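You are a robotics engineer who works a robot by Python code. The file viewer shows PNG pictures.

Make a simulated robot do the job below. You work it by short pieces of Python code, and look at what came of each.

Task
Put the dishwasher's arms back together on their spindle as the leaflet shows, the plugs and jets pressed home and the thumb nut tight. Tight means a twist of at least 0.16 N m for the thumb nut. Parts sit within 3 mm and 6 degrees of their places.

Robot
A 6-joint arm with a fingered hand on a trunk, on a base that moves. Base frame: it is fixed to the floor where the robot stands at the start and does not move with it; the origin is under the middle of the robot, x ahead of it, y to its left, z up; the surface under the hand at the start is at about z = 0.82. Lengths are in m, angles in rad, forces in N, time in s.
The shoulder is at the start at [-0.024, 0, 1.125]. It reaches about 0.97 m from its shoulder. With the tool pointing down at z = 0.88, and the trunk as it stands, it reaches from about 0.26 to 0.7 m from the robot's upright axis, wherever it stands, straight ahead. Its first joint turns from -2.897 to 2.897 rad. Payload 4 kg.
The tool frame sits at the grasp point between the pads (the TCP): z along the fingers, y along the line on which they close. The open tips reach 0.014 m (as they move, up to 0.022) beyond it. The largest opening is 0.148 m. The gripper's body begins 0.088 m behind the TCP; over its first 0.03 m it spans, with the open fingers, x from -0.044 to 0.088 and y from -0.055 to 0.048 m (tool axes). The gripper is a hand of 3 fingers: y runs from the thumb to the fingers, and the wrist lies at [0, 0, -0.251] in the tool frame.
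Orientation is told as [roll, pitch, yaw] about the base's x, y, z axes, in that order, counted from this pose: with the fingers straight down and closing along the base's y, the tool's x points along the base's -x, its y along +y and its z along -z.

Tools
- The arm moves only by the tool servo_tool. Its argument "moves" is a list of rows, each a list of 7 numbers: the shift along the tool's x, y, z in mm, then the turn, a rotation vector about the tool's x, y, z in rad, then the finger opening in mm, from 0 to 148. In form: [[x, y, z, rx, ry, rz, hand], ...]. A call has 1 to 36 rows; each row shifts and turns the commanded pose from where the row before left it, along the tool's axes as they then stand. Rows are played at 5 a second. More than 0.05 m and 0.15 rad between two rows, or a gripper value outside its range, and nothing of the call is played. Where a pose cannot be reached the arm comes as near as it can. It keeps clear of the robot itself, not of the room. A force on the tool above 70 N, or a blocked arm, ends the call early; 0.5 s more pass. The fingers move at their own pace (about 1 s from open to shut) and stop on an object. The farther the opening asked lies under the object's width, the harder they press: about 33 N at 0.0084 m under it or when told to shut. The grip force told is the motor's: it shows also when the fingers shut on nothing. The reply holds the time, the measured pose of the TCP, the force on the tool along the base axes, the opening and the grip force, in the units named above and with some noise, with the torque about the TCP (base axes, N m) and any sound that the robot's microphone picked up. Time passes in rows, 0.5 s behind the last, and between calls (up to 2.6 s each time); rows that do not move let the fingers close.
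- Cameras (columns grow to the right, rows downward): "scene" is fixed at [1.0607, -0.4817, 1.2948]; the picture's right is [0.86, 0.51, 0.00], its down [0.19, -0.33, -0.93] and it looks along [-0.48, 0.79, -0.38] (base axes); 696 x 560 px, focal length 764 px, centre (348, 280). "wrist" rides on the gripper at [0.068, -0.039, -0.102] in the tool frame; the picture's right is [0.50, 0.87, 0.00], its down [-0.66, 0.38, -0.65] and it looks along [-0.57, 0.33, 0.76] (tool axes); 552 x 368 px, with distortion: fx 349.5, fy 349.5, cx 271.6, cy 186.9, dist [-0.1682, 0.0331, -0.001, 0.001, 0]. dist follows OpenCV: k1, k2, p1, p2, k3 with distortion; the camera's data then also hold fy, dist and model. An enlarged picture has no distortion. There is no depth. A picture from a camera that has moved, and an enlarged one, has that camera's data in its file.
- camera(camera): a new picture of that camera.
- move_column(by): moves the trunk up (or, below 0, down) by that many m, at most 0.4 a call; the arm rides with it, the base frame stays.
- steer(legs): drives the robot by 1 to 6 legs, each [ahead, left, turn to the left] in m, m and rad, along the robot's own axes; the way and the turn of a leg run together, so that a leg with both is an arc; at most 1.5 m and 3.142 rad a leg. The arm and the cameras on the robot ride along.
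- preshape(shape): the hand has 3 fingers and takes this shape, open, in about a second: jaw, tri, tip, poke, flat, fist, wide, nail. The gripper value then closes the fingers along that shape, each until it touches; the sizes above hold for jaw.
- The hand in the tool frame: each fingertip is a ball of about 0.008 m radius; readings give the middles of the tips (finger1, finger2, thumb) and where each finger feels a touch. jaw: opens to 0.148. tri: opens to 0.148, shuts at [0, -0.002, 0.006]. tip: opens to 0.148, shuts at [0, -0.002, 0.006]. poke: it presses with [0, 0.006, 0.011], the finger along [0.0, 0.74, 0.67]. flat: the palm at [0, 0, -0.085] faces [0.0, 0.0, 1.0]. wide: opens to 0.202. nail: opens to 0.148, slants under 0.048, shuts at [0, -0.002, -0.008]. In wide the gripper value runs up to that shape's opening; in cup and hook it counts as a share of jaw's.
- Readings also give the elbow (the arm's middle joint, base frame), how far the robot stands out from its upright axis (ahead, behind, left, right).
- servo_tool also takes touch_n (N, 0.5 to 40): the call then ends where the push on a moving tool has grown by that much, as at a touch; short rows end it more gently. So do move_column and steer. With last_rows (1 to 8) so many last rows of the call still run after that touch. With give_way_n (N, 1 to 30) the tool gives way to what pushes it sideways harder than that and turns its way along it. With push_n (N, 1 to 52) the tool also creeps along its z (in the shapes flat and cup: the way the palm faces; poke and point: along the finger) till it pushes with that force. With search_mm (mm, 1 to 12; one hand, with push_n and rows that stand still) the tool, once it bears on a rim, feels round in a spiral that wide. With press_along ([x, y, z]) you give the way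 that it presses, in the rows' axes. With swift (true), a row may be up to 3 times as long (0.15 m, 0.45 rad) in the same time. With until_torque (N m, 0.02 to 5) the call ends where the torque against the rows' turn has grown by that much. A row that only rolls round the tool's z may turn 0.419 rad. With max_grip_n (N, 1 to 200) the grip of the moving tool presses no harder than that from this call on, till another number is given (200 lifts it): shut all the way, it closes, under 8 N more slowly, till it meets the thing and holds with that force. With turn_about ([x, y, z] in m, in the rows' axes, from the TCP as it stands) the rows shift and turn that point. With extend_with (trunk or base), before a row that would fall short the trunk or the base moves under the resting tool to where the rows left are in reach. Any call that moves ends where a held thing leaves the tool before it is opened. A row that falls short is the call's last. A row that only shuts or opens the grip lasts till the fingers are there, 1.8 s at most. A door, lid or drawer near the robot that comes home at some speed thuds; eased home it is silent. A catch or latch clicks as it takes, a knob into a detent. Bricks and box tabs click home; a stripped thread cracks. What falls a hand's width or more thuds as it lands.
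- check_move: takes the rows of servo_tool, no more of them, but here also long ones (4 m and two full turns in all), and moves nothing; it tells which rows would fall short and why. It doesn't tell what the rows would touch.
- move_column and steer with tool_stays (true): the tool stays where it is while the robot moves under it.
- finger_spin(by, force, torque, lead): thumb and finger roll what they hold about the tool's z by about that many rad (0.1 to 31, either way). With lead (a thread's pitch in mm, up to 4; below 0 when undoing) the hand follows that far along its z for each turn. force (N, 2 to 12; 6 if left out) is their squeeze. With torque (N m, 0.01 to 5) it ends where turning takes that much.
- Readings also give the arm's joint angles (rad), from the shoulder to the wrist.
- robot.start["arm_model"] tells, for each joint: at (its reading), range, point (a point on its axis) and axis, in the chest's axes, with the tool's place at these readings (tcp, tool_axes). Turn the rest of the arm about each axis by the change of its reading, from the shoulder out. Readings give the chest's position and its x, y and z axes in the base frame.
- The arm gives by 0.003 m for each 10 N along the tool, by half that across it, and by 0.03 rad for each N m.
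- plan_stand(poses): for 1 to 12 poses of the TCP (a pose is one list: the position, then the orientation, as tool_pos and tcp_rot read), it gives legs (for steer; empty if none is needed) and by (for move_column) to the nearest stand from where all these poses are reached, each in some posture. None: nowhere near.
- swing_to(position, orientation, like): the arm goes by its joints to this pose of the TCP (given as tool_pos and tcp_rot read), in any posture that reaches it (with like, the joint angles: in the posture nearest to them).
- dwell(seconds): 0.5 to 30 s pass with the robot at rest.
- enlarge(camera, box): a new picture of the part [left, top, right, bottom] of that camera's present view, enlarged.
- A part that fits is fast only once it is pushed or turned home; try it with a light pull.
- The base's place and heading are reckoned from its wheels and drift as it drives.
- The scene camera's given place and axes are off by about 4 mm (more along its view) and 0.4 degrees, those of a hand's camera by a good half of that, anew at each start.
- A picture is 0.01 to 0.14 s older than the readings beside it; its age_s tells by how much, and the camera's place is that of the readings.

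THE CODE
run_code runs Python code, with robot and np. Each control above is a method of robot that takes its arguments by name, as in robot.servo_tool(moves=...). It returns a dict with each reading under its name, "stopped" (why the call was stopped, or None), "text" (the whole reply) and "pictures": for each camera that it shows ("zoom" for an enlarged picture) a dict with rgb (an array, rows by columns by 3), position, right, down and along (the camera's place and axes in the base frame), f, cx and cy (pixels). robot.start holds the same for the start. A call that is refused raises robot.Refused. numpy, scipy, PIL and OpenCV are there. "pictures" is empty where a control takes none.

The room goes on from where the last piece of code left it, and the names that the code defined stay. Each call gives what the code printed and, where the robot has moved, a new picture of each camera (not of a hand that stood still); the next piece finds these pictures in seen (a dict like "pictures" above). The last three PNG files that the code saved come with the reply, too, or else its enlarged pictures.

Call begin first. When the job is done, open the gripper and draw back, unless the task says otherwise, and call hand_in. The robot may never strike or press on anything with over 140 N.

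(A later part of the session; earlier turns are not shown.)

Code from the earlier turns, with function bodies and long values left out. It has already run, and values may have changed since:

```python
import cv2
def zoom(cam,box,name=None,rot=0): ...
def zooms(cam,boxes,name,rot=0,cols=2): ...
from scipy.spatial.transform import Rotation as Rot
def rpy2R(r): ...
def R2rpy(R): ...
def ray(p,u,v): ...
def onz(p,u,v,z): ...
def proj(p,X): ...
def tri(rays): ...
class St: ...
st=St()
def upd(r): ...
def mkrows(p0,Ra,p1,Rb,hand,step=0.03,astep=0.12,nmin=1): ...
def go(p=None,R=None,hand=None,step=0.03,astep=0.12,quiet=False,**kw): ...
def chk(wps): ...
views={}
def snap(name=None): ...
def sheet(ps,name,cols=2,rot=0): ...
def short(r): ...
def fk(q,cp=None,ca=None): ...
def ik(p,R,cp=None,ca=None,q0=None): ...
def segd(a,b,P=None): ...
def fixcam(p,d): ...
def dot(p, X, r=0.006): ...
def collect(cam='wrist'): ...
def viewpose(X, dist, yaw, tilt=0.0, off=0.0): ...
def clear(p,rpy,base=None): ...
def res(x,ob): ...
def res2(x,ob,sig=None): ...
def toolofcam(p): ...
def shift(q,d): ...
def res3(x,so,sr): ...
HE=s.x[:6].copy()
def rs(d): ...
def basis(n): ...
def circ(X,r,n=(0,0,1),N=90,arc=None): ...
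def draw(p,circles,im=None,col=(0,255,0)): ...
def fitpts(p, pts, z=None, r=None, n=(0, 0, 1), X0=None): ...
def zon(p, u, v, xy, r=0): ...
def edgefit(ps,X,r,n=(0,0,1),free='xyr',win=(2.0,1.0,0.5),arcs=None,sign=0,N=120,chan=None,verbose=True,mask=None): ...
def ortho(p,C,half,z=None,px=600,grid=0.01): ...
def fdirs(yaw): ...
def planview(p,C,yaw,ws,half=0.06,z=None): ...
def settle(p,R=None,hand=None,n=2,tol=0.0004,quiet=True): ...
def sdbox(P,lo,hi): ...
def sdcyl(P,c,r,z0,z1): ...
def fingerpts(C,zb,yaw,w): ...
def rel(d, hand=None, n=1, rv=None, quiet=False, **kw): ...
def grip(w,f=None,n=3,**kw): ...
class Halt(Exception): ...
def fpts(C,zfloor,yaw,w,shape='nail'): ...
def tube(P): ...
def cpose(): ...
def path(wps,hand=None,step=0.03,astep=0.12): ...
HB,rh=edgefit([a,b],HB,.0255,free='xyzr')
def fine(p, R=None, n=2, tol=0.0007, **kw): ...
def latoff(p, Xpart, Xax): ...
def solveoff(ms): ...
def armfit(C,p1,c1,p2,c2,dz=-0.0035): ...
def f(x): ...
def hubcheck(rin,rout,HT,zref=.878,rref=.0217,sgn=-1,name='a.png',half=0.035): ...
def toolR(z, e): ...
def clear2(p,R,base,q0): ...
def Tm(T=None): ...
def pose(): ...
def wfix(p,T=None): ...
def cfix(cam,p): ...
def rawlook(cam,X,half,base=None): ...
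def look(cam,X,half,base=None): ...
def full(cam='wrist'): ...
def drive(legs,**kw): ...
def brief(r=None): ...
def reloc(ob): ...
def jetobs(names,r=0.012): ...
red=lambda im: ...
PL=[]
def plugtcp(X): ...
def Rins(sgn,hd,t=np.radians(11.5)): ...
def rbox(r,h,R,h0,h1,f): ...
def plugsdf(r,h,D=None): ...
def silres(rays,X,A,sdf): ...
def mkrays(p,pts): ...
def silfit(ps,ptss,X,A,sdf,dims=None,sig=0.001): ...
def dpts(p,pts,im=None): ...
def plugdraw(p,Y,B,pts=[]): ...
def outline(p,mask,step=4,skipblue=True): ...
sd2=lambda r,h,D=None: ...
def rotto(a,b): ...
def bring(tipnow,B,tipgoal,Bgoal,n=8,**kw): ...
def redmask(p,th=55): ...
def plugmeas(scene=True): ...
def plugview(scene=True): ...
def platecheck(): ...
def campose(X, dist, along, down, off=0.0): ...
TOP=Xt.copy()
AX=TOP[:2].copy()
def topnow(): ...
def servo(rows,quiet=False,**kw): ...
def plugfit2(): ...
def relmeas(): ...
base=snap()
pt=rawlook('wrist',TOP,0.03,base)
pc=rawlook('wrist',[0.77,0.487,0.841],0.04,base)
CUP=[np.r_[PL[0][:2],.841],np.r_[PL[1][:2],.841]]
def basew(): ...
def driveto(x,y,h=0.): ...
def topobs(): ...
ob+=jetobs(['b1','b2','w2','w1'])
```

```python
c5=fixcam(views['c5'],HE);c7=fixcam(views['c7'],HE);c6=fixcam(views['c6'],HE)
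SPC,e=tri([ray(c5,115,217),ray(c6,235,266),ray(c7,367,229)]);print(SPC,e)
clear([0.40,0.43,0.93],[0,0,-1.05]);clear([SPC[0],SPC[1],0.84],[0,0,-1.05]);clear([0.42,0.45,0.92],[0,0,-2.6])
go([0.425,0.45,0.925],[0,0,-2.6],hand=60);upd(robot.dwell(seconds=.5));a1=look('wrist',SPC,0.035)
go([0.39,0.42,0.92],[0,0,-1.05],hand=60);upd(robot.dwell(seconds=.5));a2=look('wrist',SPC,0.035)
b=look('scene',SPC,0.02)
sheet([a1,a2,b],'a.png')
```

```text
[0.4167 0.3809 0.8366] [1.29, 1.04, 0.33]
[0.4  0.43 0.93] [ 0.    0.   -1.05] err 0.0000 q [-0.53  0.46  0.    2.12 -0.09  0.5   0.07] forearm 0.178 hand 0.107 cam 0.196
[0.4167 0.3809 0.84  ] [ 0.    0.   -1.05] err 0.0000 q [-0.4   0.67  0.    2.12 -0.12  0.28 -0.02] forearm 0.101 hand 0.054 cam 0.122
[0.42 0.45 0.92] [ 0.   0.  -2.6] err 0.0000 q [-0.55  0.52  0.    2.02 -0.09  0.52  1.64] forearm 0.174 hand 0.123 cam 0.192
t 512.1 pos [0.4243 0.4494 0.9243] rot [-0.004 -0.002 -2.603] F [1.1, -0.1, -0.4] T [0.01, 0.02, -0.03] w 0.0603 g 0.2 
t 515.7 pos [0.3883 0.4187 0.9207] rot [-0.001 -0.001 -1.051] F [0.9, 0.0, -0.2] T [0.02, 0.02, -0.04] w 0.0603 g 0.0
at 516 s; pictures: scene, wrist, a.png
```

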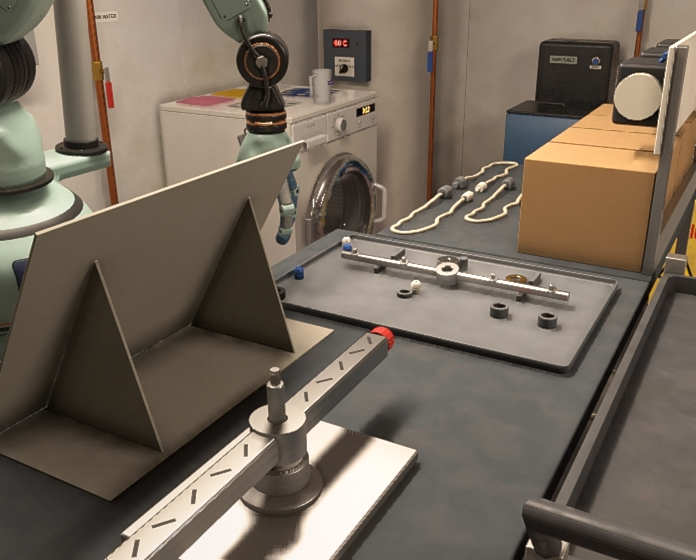

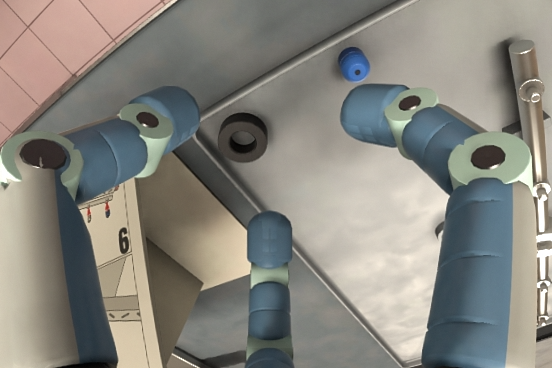

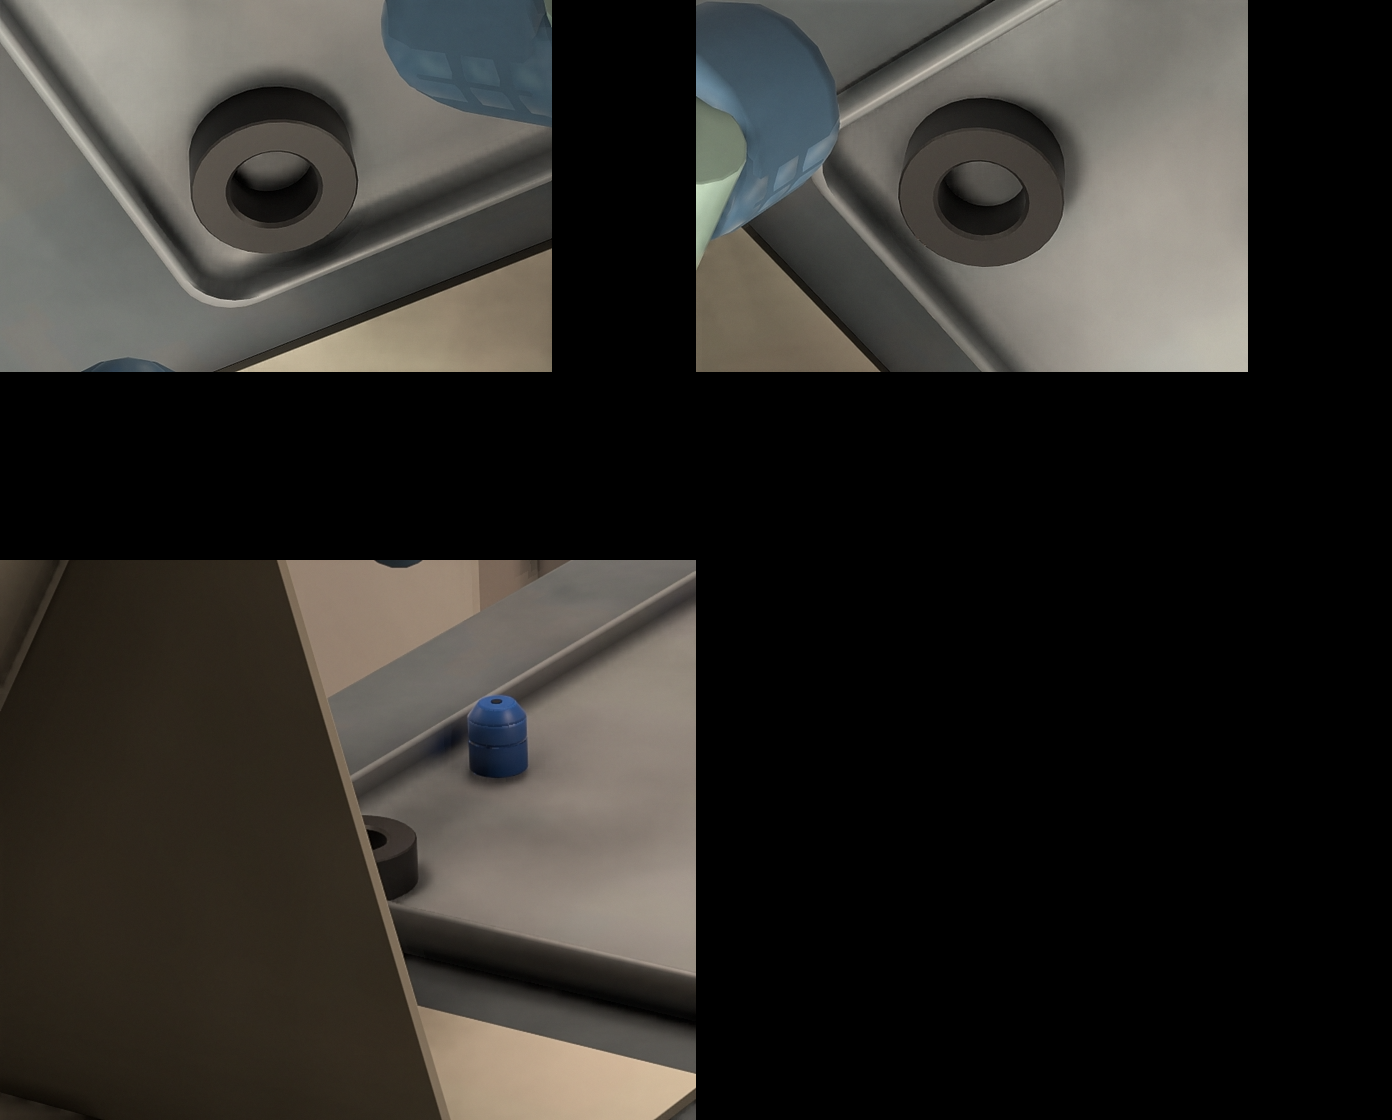

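```python
SPC,e=tri([ray(a1,274,186),ray(a2,285.5,200)]);print(SPC,e)
SPC,rs_=edgefit([a1,a2],SPC,.0152,free='xyzr',win=(1.,.6,.4));_,rsi=edgefit([a2],SPC,.0088,free='xyr',win=(.8,.4))
big=look('wrist',SPC,0.08)
print('rim',tri([ray(a1,232,303),ray(a2,122,175)]))
Wf=full()
print('leaflet edge',[onz(Wf,*c,.822) for c in[(175,152),(248,228)]])
sheet([planview(big,SPC,-1.05,[.030,.038],half=0.07,z=.834),draw(b,[(SPC,rs_),(SPC-[0,0,.012],rs_)])],'a.png')
```

```text
[0.4178 0.3817 0.838 ] [0.41, 0.41]
circle [0.4176 0.3819 0.8391] r 15.60 mm inl 113 / 240
circle [0.4173 0.3818 0.8391] r 8.36 mm inl 103 / 120
rim (array([0.3975, 0.3581, 0.8377]), [0.6, 0.6])
leaflet edge [array([0.4081, 0.3284, 0.822 ]), array([0.5014, 0.3308, 0.822 ])]
at 516 s; pictures: a.png
```

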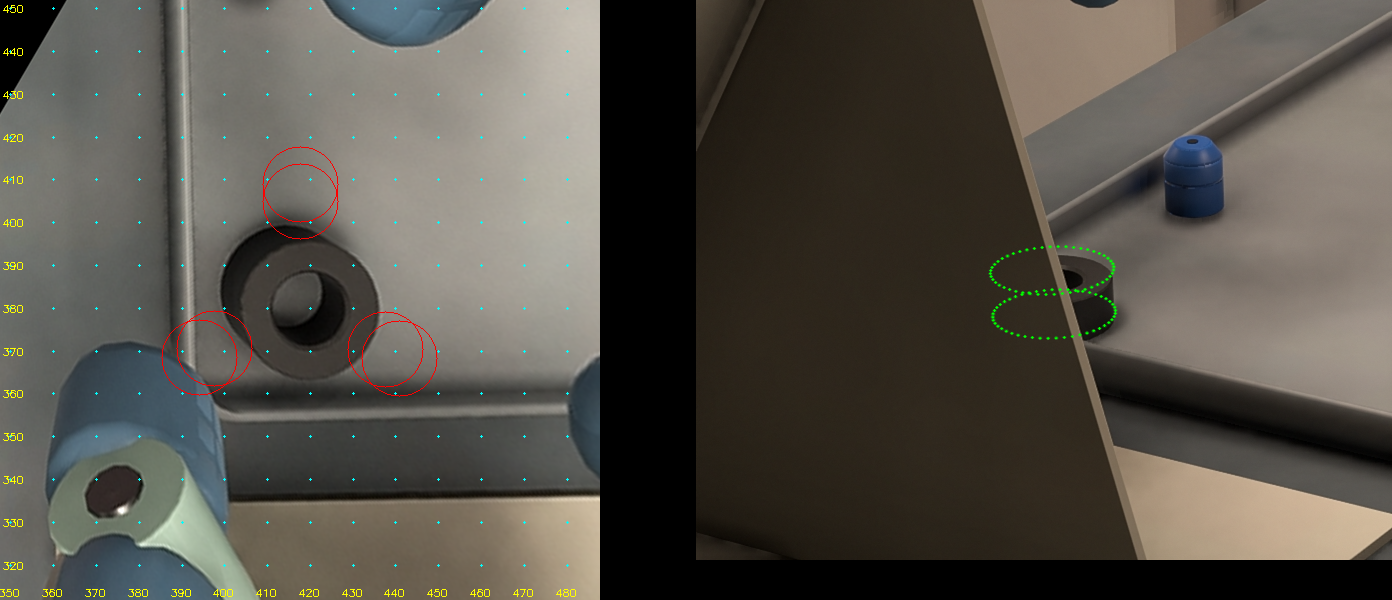

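```python
SPC,_=edgefit([a2],[0.4185,0.381,.837],rs_,free='xy',win=(1.5,.8,.4))
Rl=Rot.from_rotvec([-0.22,0,0]).as_matrix()@rpy2R([0,0,-1.05]);print(Rl[:,2])
go([0.42,0.42,0.92],Rl,quiet=True)
r=upd(robot.preshape(shape='poke'));st.hand=0.;st.cmd=None
tipc=np.array([0,0.001,0.006])
Gp=SPC-Rl@tipc
clear(Gp+[0,0,.003],Rl)
go(Gp+[0,0,0.03],Rl,step=0.012,touch_n=3);upd(robot.dwell(seconds=.5))
a=look('wrist',SPC,0.035);X,_=edgefit([a],SPC,rs_,free='xy',win=(2,1,.4));sheet([draw(a,[(X,rs_)])],'a.png')
```

```text
circle [0.4188 0.3806 0.837 ] r 15.60 mm inl 67 / 120
[ 0.     -0.2182 -0.9759]
[0.4179 0.3814 0.846 ] [-0.11 -0.19 -1.04] err 0.0000 q [-0.52  0.7   0.    2.03 -0.51  0.5   0.45] forearm 0.138 hand 0.061 cam 0.138
t 521.6 pos [0.4146 0.3802 0.8724] rot [-0.112 -0.189 -1.042] F [-0.2, 0.7, -1.0] T [0.01, -0.01, -0.03] w 0.0 g 0.1 
circle [0.4165 0.38   0.837 ] r 15.60 mm inl 47 / 120
at 522 s; pictures: scene, wrist, a.png
```

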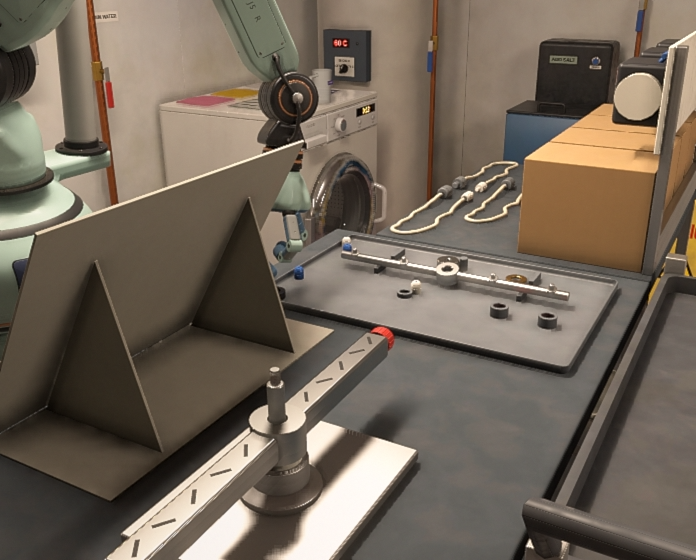

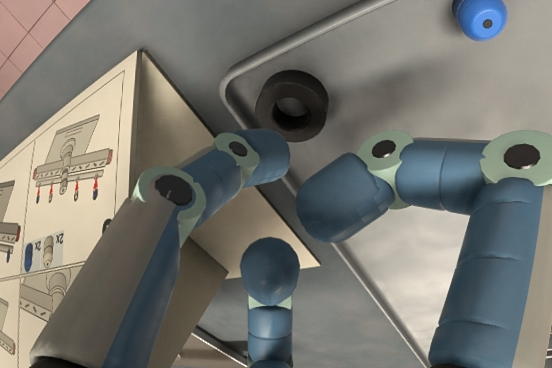

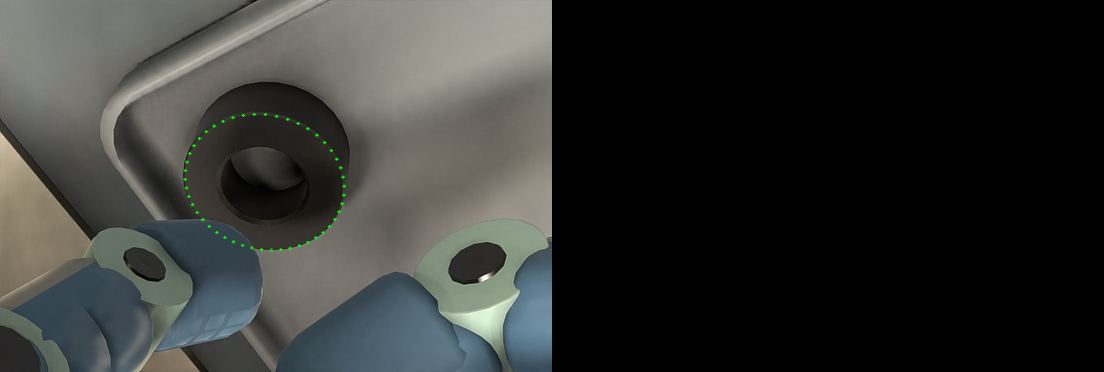

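```python
def cpos():
    tc,Rc=toolofcam(snap());M,t=Tm();return M@tc+t,M@Rc
for i in range(3):
    print(cpos()[0]-pose()[0],pose()[0]);upd(robot.dwell(seconds=.5))
```

```text
[ 0.0002 -0.0026 -0.0008] [0.4149 0.3802 0.8726]
[ 0.0002 -0.0026 -0.0008] [0.4149 0.3802 0.8726]
[ 0.0002 -0.0026 -0.0008] [0.4149 0.3802 0.8726]
at 524 s; pictures: scene, wrist
```

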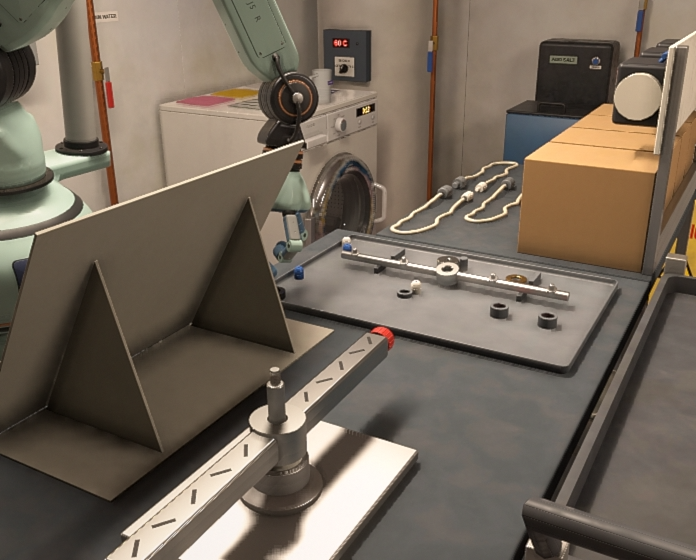

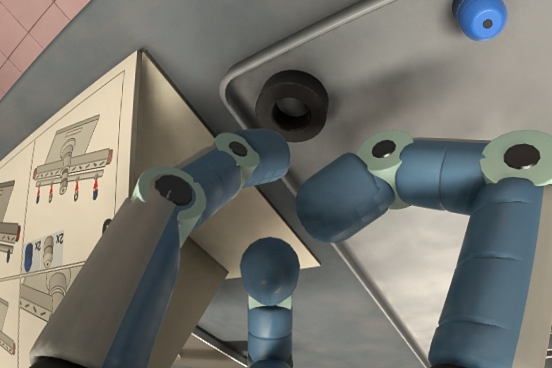

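```python
Gp=X-Rl@tipc;d=Gp-cpos()[0];print(d)
rel([d[0],d[1],d[2]+0.013],n=5,touch_n=3)
r=rel([0,0,-0.015],n=14,touch_n=2)
rel([0,0,0.0005],quiet=True)
r=rel([0.05,0.045,0],n=18)
rel([0,0,0.05],n=5);upd(robot.dwell(seconds=.5))
a=look('wrist',X+[0.05,0.045,0],0.035);b=look('scene',X+[0.05,0.045,0],0.02);sheet([a,b],'a.png')
```

```text
[ 0.0005  0.0032 -0.0289]
t 525.1 pos [0.4174 0.3845 0.8542] rot [-0.112 -0.189 -1.042] F [-1.0, -0.6, 0.2] T [-0.01, -0.01, 0.05] w 0.0 g 0.1 
t 528.4 pos [0.4177 0.3846 0.8411] rot [-0.112 -0.189 -1.042] F [0.3, 1.1, 1.8] T [0.0, 0.01, -0.04] w 0.0 g 0.0 STOP stopped in row 14: the force on the tool changed by as much as was asked; the commanded pose now lies on the row's line, as far along as the tool got
    touch : [None, None, [0.0018, -0.0034, 0.007]]
t 532.7 pos [0.4676 0.4285 0.8445] rot [-0.112 -0.189 -1.042] F [-0.4, -0.2, 0.0] T [-0.02, -0.01, 0.02] w 0.0 g 0.1 
t 534.2 pos [0.4673 0.4293 0.895 ] rot [-0.112 -0.189 -1.042] F [0.7, -0.3, -1.4] T [-0.01, -0.01, 0.01] w 0.0 g 0.0
at 535 s; pictures: scene, wrist, a.png
```

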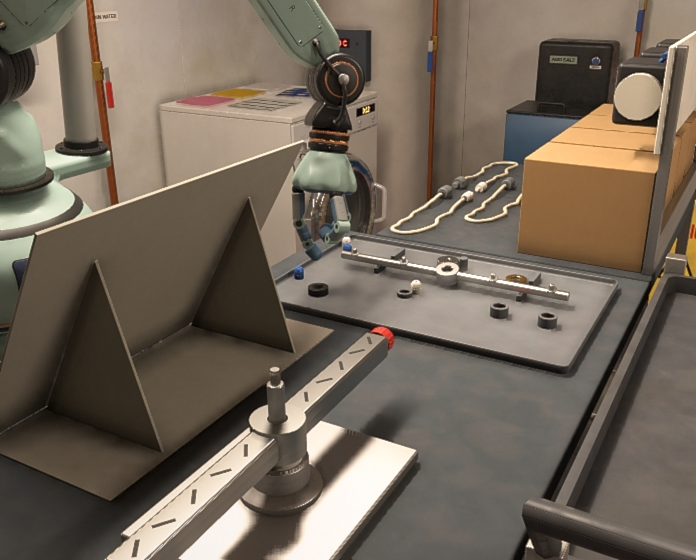

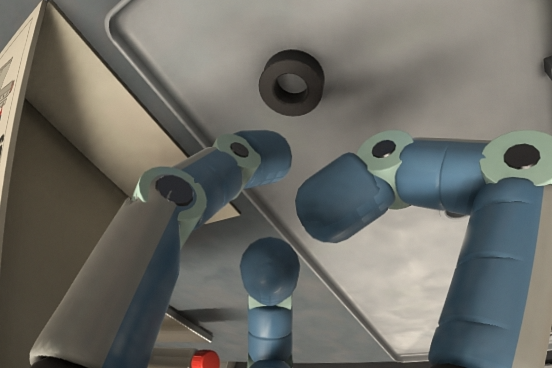

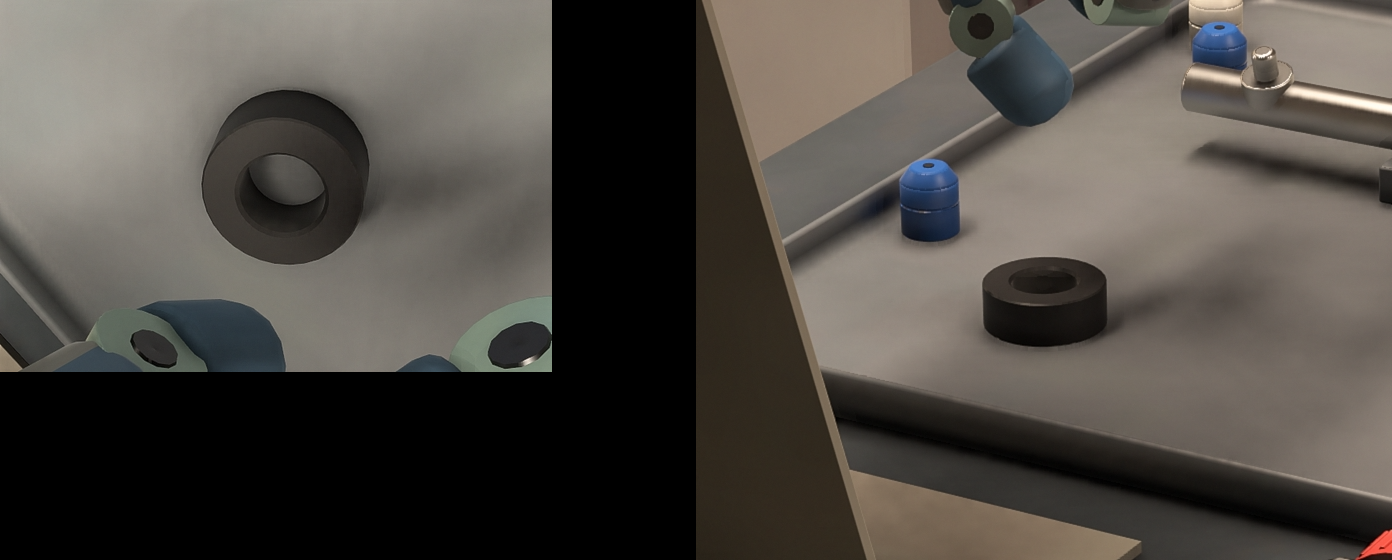

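```python
SPC,e=tri([ray(a,283,191),ray(b,348.5,281)]);print(SPC,e,zon(b,348,305,SPC,rs_)-zon(b,348,345,SPC,rs_))
def center(X,r,z,half=0.03,sign=0,win=(3,1.5,.5),save=None):
    a=look('wrist',X,half);Y,_=edgefit([a],[X[0],X[1],z],r,free='xy',win=win,sign=sign)
    if save: sheet([draw(a,[(Y,r)])],save,1)
    return Y,Y-cpos()[0]
go([SPC[0],SPC[1],0.90],[0,0,-1.05],quiet=True)
upd(robot.preshape(shape='nail'));st.cmd=None
grip(41,n=4,quiet=True)
go([SPC[0],SPC[1],0.85],[0,0,-1.05],step=0.01,touch_n=3);upd(robot.dwell(seconds=.5))
Y,d=center(SPC,rs_,0.836,save='c.png');print(d)
```

```text
[0.4665 0.4268 0.8364] [0.3, 0.3] 0.011056891619429354
t 541.6 pos [0.4668 0.4268 0.8511] rot [ 0.    -0.003 -1.045] F [0.3, -0.4, 1.2] T [0.04, 0.0, 0.04] w 0.0401 g 0.0 
circle [0.4674 0.425  0.836 ] r 15.60 mm inl 49 / 120
[ 0.0014 -0.0017 -0.0143]
at 542 s; pictures: scene, wrist, c.png
```

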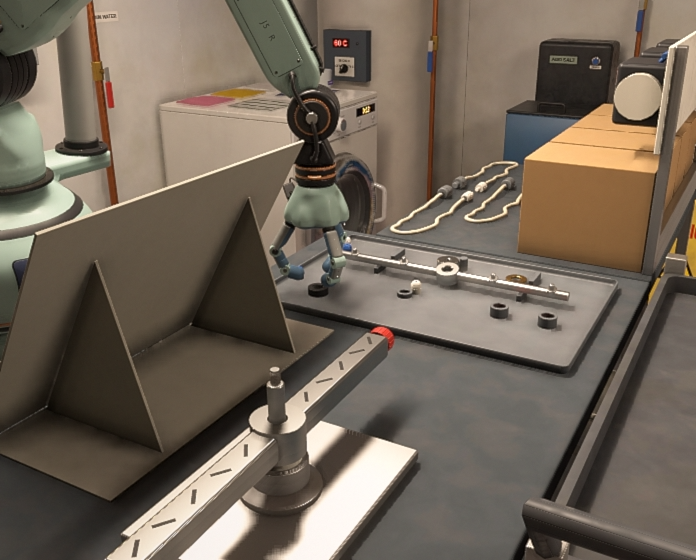

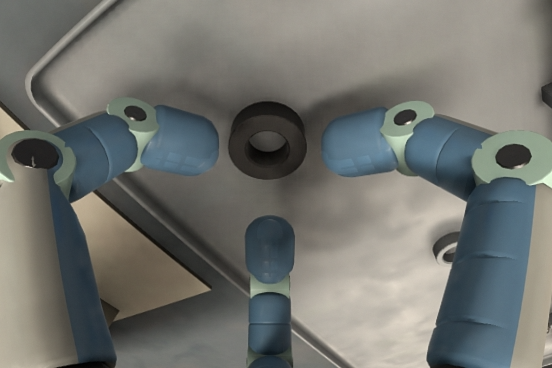

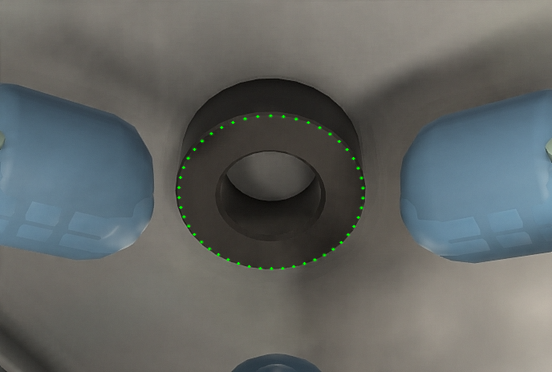

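```python
rel([d[0],d[1],-0.012],n=4,touch_n=3,quiet=True)
r=rel([0,0,-0.02],n=16,touch_n=2.5)
r=grip(41,n=3,push_n=2,quiet=True)
r=grip(0,6,n=8,push_n=2)
r=rel([0,0,0.010],n=3)
r=upd(robot.dwell(seconds=2.5));brief()
a=look('wrist',pose()[0],0.03);b=look('scene',pose()[0],0.02)
sheet([a,b],'a.png')
```

```text
t 546.9 pos [0.4675 0.4245 0.8248] rot [ 0.    -0.003 -1.045] F [0.3, -0.5, 1.6] T [0.02, -0.02, 0.01] w 0.0408 g 0.0 STOP stopped in row 15: the force on the tool changed by as much as was asked; the commanded pose now lies on the row's line, as far along as the tool got
    touch : [[0.021, 0.0105, 0.0001], [-0.0197, 0.0132, 0.0], None]
t 551.1 pos [0.4667 0.4247 0.8221] rot [ 0.    -0.002 -1.045] F [0.02, 0.0, 2.1] T [0.06, -0.01, 0.0] w 0.0289 g 6.3 
    touch : [[0.0149, 0.0093, -0.007], [-0.0139, 0.007, -0.0087], [0.0005, -0.0167, -0.0077]]
t 552.0 pos [0.468  0.4245 0.8322] rot [ 0.    -0.003 -1.045] F [-0.1, -0.2, 0.0] T [-0.03, 0.0, 0.01] w 0.0292 g 5.9 
    touch : [[0.0143, 0.0073, -0.0091], [-0.0129, 0.0069, -0.0088], [0.0002, -0.0174, -0.0087]]
t 554.5 pos [0.468  0.4245 0.8322] rot [ 0.    -0.003 -1.045] F [-0.08, -0.2, -0.13] T [0.02, 0.02, 0.0] w 0.0292 g 6.0 
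    touch : [[0.0139, 0.0066, -0.0086], [-0.013, 0.0059, -0.0086], [-0.0007, -0.0169, -0.0094]]
at 554 s; pictures: scene, wrist, a.png
```

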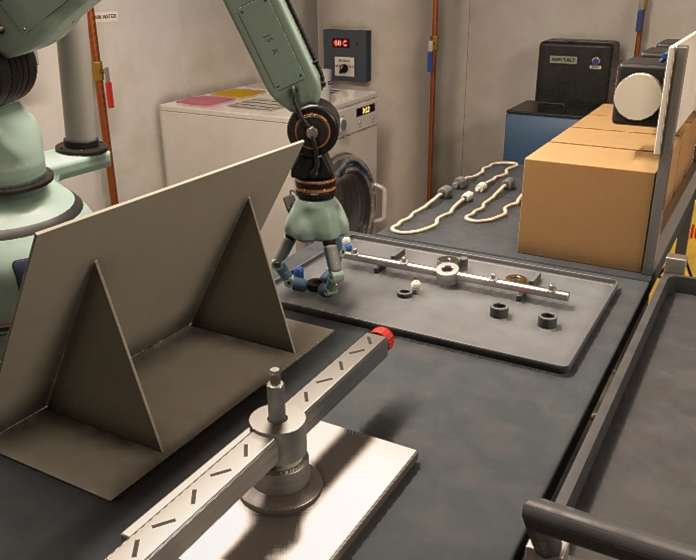

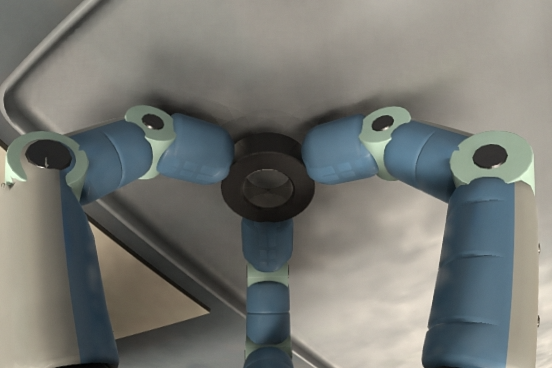

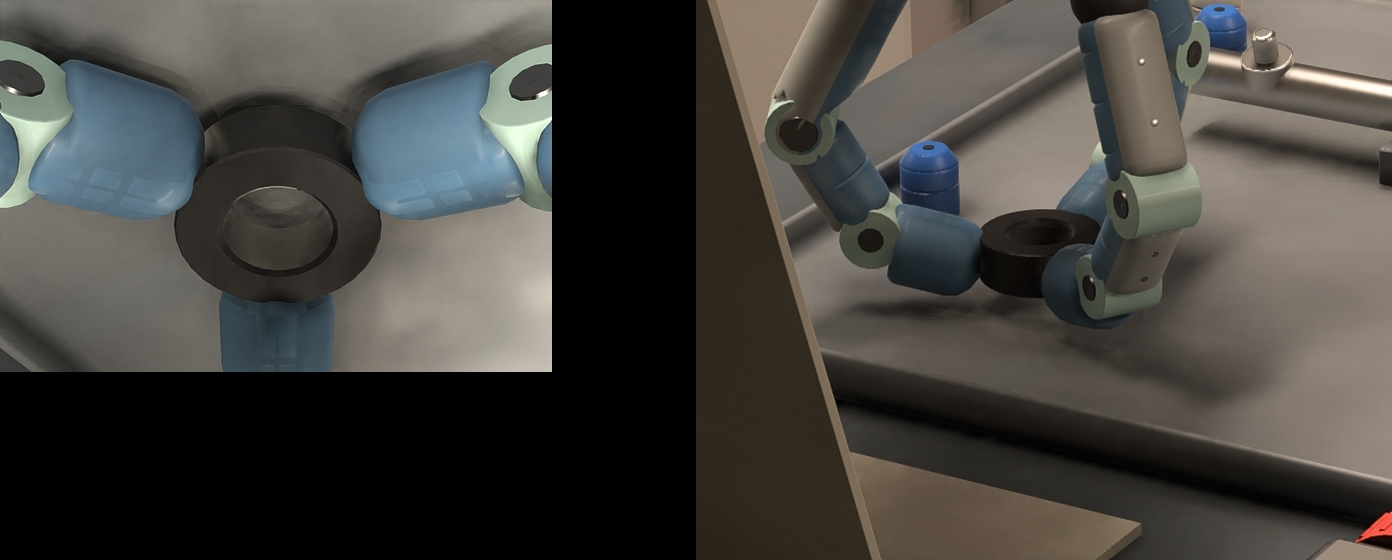

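```python
rel([0,0.015,0.05],n=5,quiet=True)
servo(path([([0.52,0.47,0.90],None),([0.67,0.44,0.94],[0,0,-0.4]),([0.70,0.30,0.985],[0,0,0]),([AX[0],AX[1],0.985],[0,0,0])],step=0.022))
def ringcheck(rout,ztool,rin=None,half=0.022,sign=0):
    tp,tR=cpos();Hc=tp+tR@np.array([0,0,ztool])
    a=look('wrist',Hc,half);b=look('scene',Hc-[0,0,.008],0.02)
    Xw,_=edgefit([a],Hc,rout,free='xy',win=(2.5,1.2,.5),sign=sign);Xs,_=edgefit([b],Xw,rout,free='xz',win=(2.5,1.2,.5))
    return a,b,Xw,Xs
d=np.r_[AX,0.9685]-cpos()[0];rel(d,n=5,touch_n=2.5);upd(robot.dwell(seconds=.5))
a,b,Xw,Xs=ringcheck(rs_,-0.013)
aw=look('wrist',[*AX,.913],0.03);Xa,_=edgefit([aw],[*AX,.913],rh,free='xy')
off=solveoff([latoff(a,Xw,Xa),latoff(b,Xs,AX)])
sheet([draw(a,[(Xw,rs_)]),draw(aw,[(Xa,rh)]),draw(b,[(Xs,rs_)])],'a.png')
```

```text
t 562.7 pos [ 0.7004 -0.0073  0.9821] rot [-0.     0.002 -0.009] F [-0.2, 0.4, 0.3] T [0.01, -0.01, -0.03] w 0.028 g 5.7 
    touch : [[0.0126, 0.0073, -0.009], [-0.0129, 0.0057, -0.0084], [0.0001, -0.0165, -0.0086]]
t 564.0 pos [ 0.6993 -0.0049  0.9702] rot [ 0.     0.004 -0.009] F [0.0, 0.3, 0.0] T [0.04, -0.01, 0.02] w 0.0288 g 6.8 
    touch : [[0.0143, 0.0064, -0.0085], [-0.0123, 0.006, -0.0094], [-0.0005, -0.0168, -0.0092]]
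circle [ 0.6998 -0.0055  0.9847] r 15.60 mm inl 41 / 120
circle [ 0.6971 -0.0055  0.9826] r 15.60 mm inl 35 / 120
circle [ 0.7008 -0.004   0.913 ] r 25.64 mm inl 37 / 120
offset mm [-2.207  -2.2116] lateral [ 0.898 -3.096]
at 565 s; pictures: scene, wrist, a.png
```

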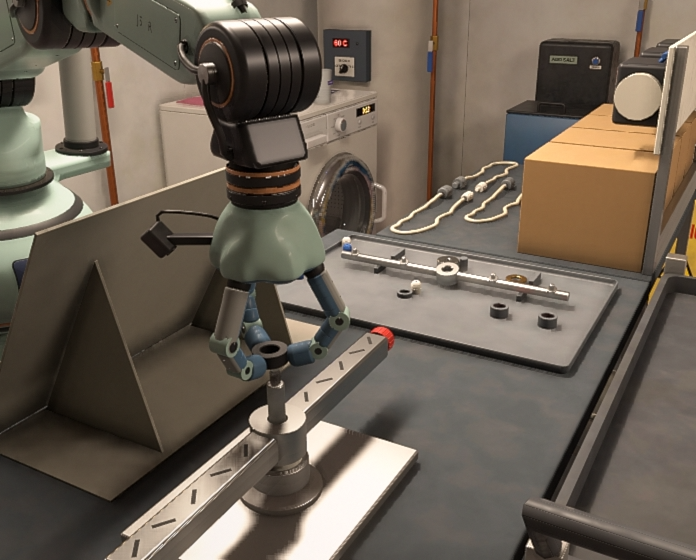

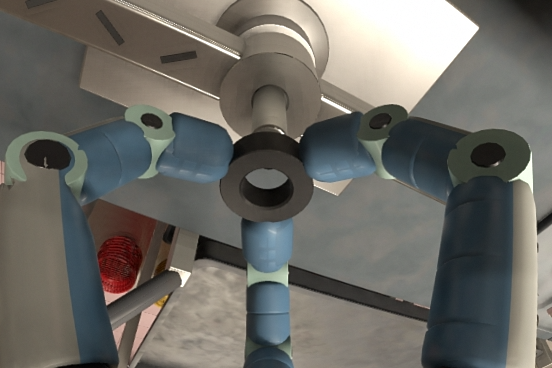

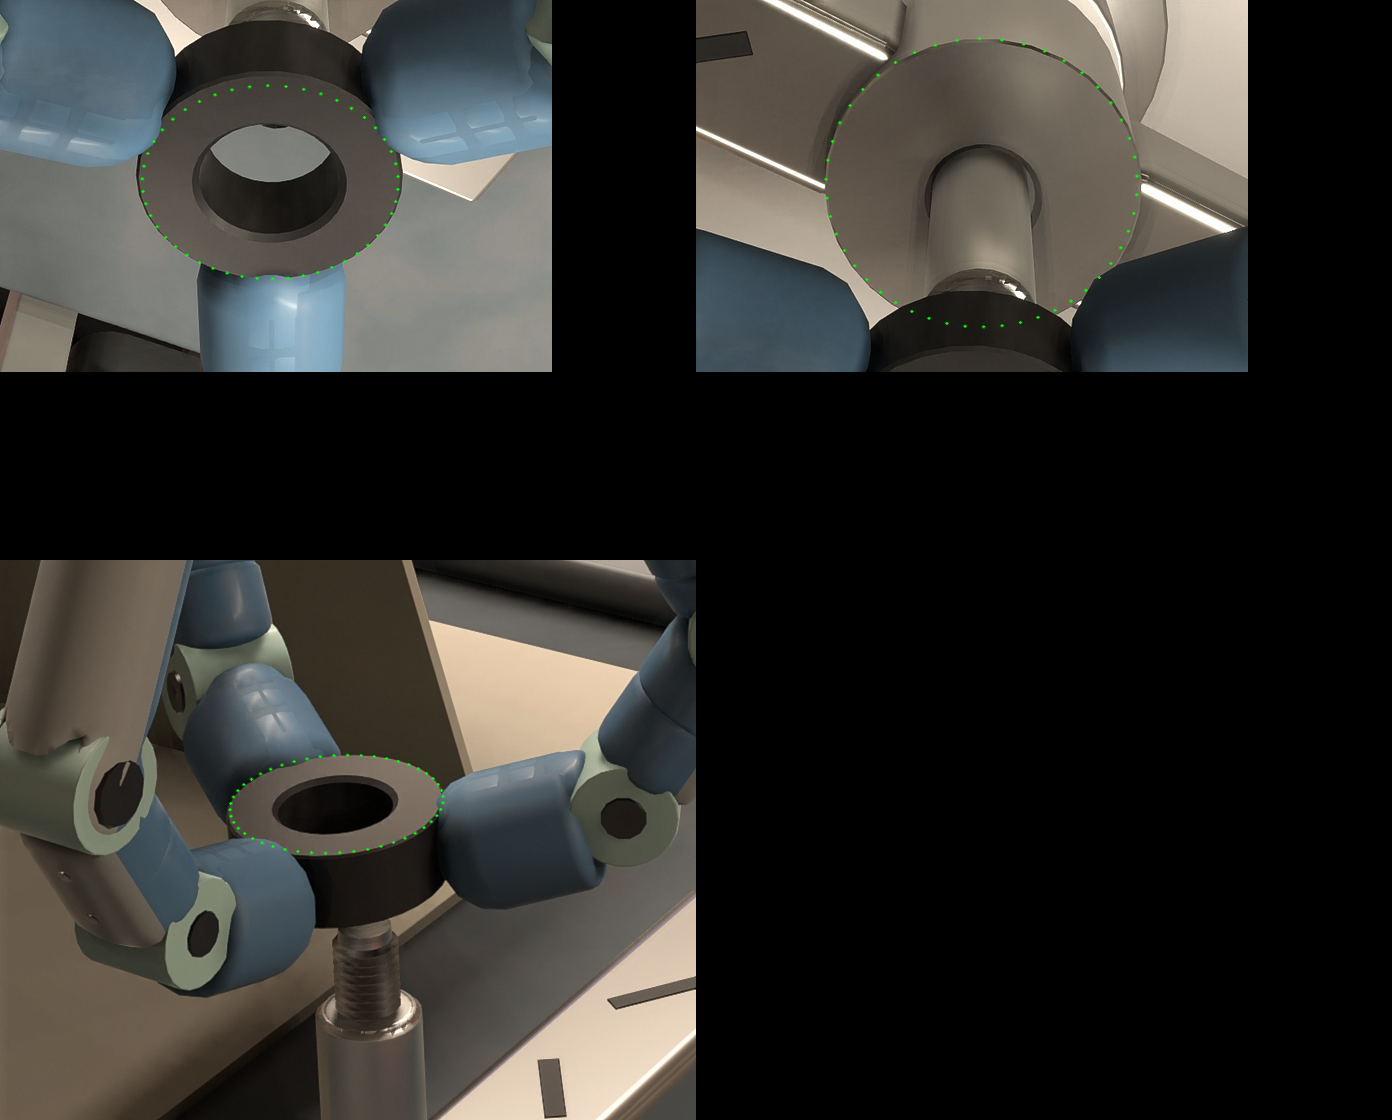

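```python
rel([-off[0],-off[1],-0.005],n=3,touch_n=2.5,quiet=True)
rel([0,0,-0.013],n=7,touch_n=2.5)
tp,tR=cpos();Hc=tp+[0,0,.012]
a=look('wrist',Hc,0.022);b=look('scene',Hc-[0,0,.005],0.02)
sheet([cv2.resize(a['rgb'],None,fx=1.5,fy=1.5),b],'a.png')
```

```text
t 567.3 pos [ 0.7013 -0.0021  0.9518] rot [ 0.     0.004 -0.009] F [-0.7, 0.2, 0.2] T [-0.01, -0.03, 0.01] w 0.0289 g 5.9 
    touch : [[0.0128, 0.0066, -0.009], [-0.0144, 0.0044, -0.0092], [-0.0001, -0.0169, -0.0092]]
at 567 s; pictures: scene, wrist, a.png
```

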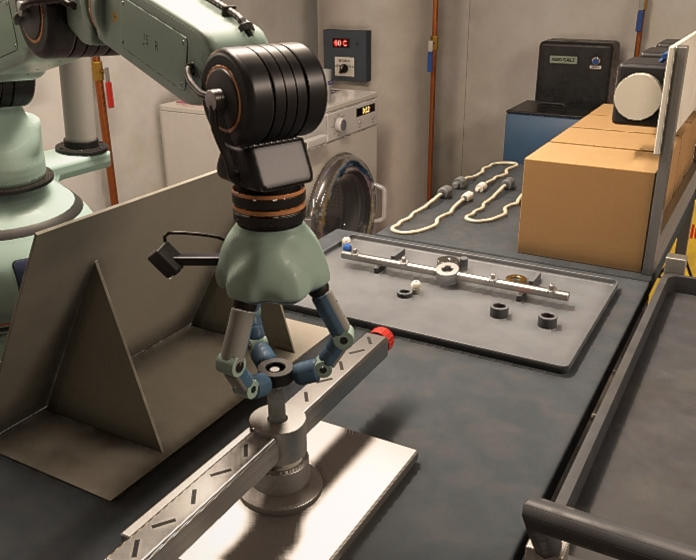

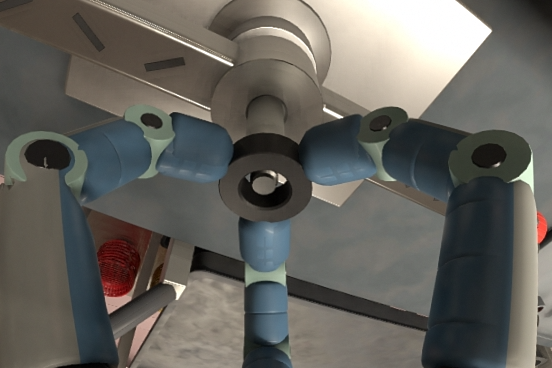

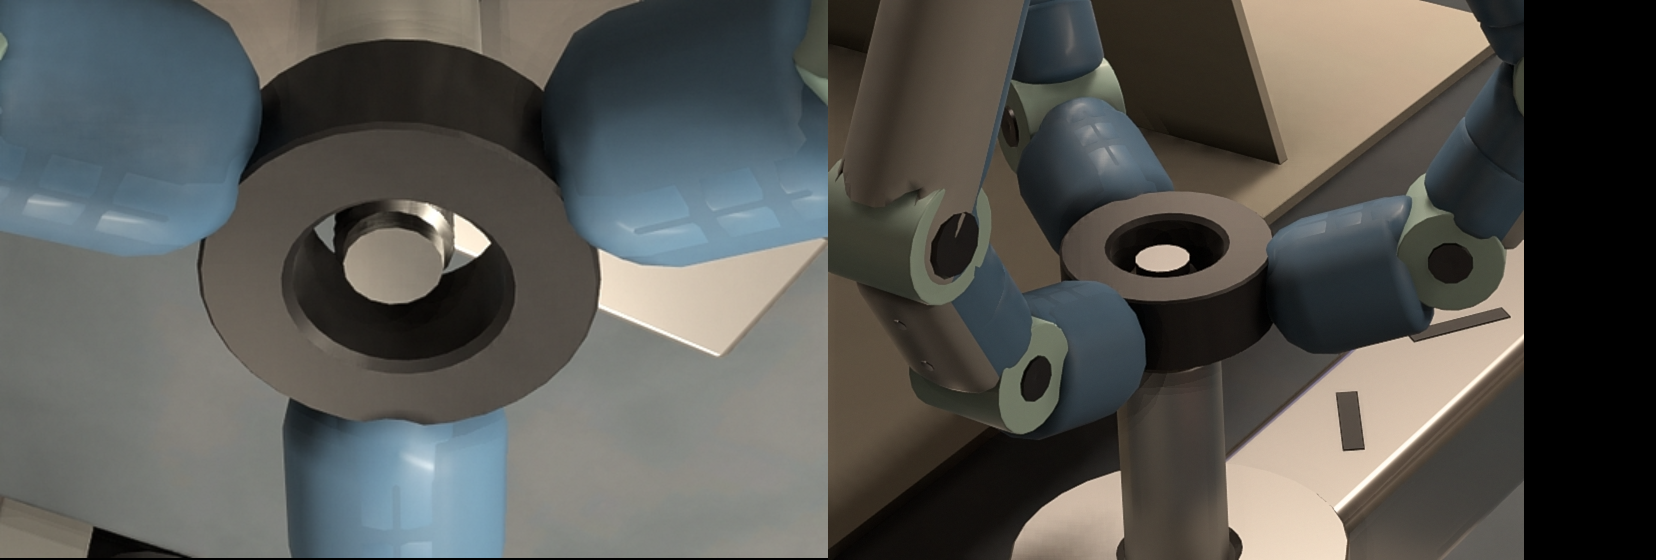

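```python
rel([-0.0004,-0.0007,0],n=1,quiet=True)
r=rel([0,0,-0.016],n=16,touch_n=3.5,give_way_n=1)
if not r['stopped']: r=rel([0,0,-0.028],n=18,touch_n=3.5,give_way_n=1)
b=look('scene',pose()[0],0.025);sheet([b],'a.png',1)
```

```text
t 571.3 pos [ 0.7005 -0.0032  0.9352] rot [ 0.     0.004 -0.009] F [0.4, 0.2, 0.1] T [-0.03, 0.0, -0.02] w 0.0284 g 6.4 
    touch : [[0.0137, 0.0062, -0.0093], [-0.0123, 0.0062, -0.01], [0.0, -0.0167, -0.0093]]
t 575.4 pos [ 0.7009 -0.0036  0.911 ] rot [ 0.     0.004 -0.009] F [-0.2, 0.9, 0.7] T [0.01, -0.01, -0.04] w 0.0284 g 6.4 STOP stopped in row 18: the force on the tool changed by as much as was asked; the commanded pose now lies on the row's line, as far along as the tool got
    touch : [[0.0141, 0.0082, -0.0081], [-0.0134, 0.0058, -0.0072], [-0.0001, -0.017, -0.0088]]
at 575 s; pictures: scene, wrist, a.png
```

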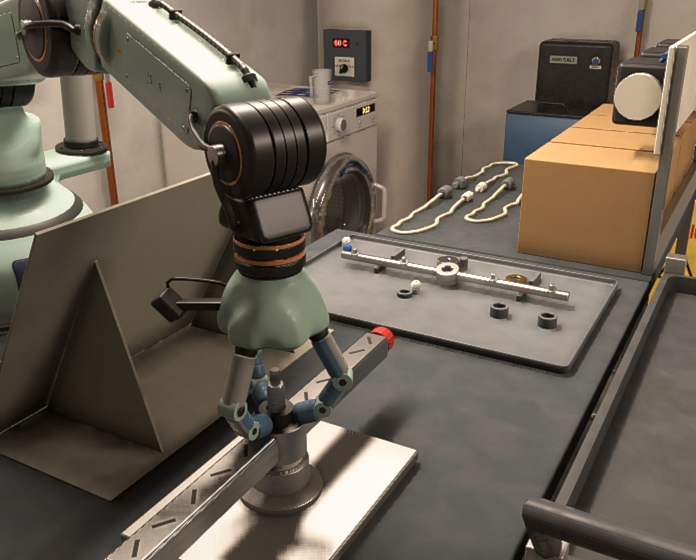

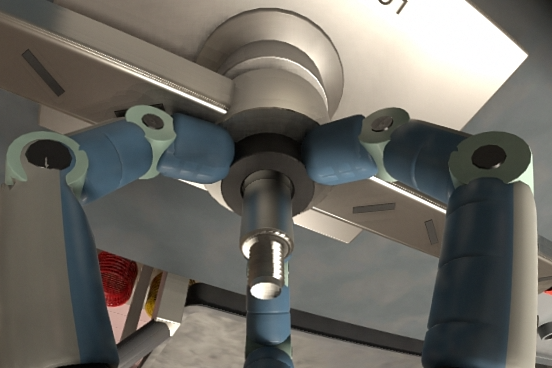

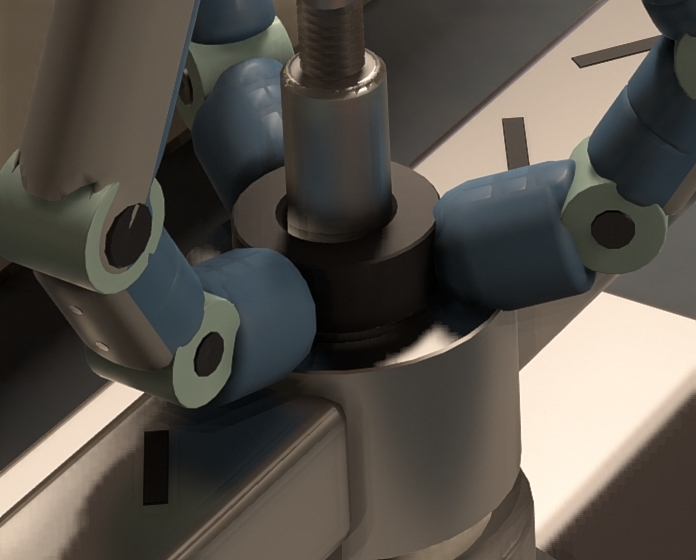

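```python
rel([0,0,0.001],quiet=True);grip(44,n=4,quiet=True);rel([0,0,0.09],n=7,quiet=True);upd(robot.dwell(seconds=.5))
b=look('scene',[*AX,.93],0.025);Xs,_=edgefit([b],[*AX,.9245],rs_,free='xz',win=(1.5,.8,.4))
ob=topobs()
im=draw(b,[(Xs,rs_)])
servo(path([([0.70,0.25,1.02],[0,0,0.4]),([0.66,0.45,1.0],[0,0,1.05])]),quiet=True)
upd(robot.preshape(shape='tip'));st.cmd=None;st.hand=148
go([0.622,0.52,0.96],[0,0,1.05]);upd(robot.dwell(seconds=.5))
ob+=jetobs(['b2','w2']);reloc(ob)
RH=np.array([0.6244,0.555,0.856]);a=look('wrist',RH,0.03);b=look('scene',RH,0.02)
sheet([im,a,b],'a.png')
```

```text
circle [ 0.7004 -0.0055  0.9243] r 15.60 mm inl 80 / 120
circle [ 0.7011 -0.005   0.9633] r 4.00 mm inl 94 / 120
t 585.7 pos [0.6221 0.5192 0.9599] rot [ 0.002 -0.001  1.059] F [-0.7, 0.8, 1.0] T [-0.02, 0.02, -0.01] w 0.1473 g 0.0 
no dot b2
no dot w2
T [-5.5995  3.6651  8.6857] res [ 0. -0.  0.]
at 586 s; pictures: scene, wrist, top.png, a.png
```

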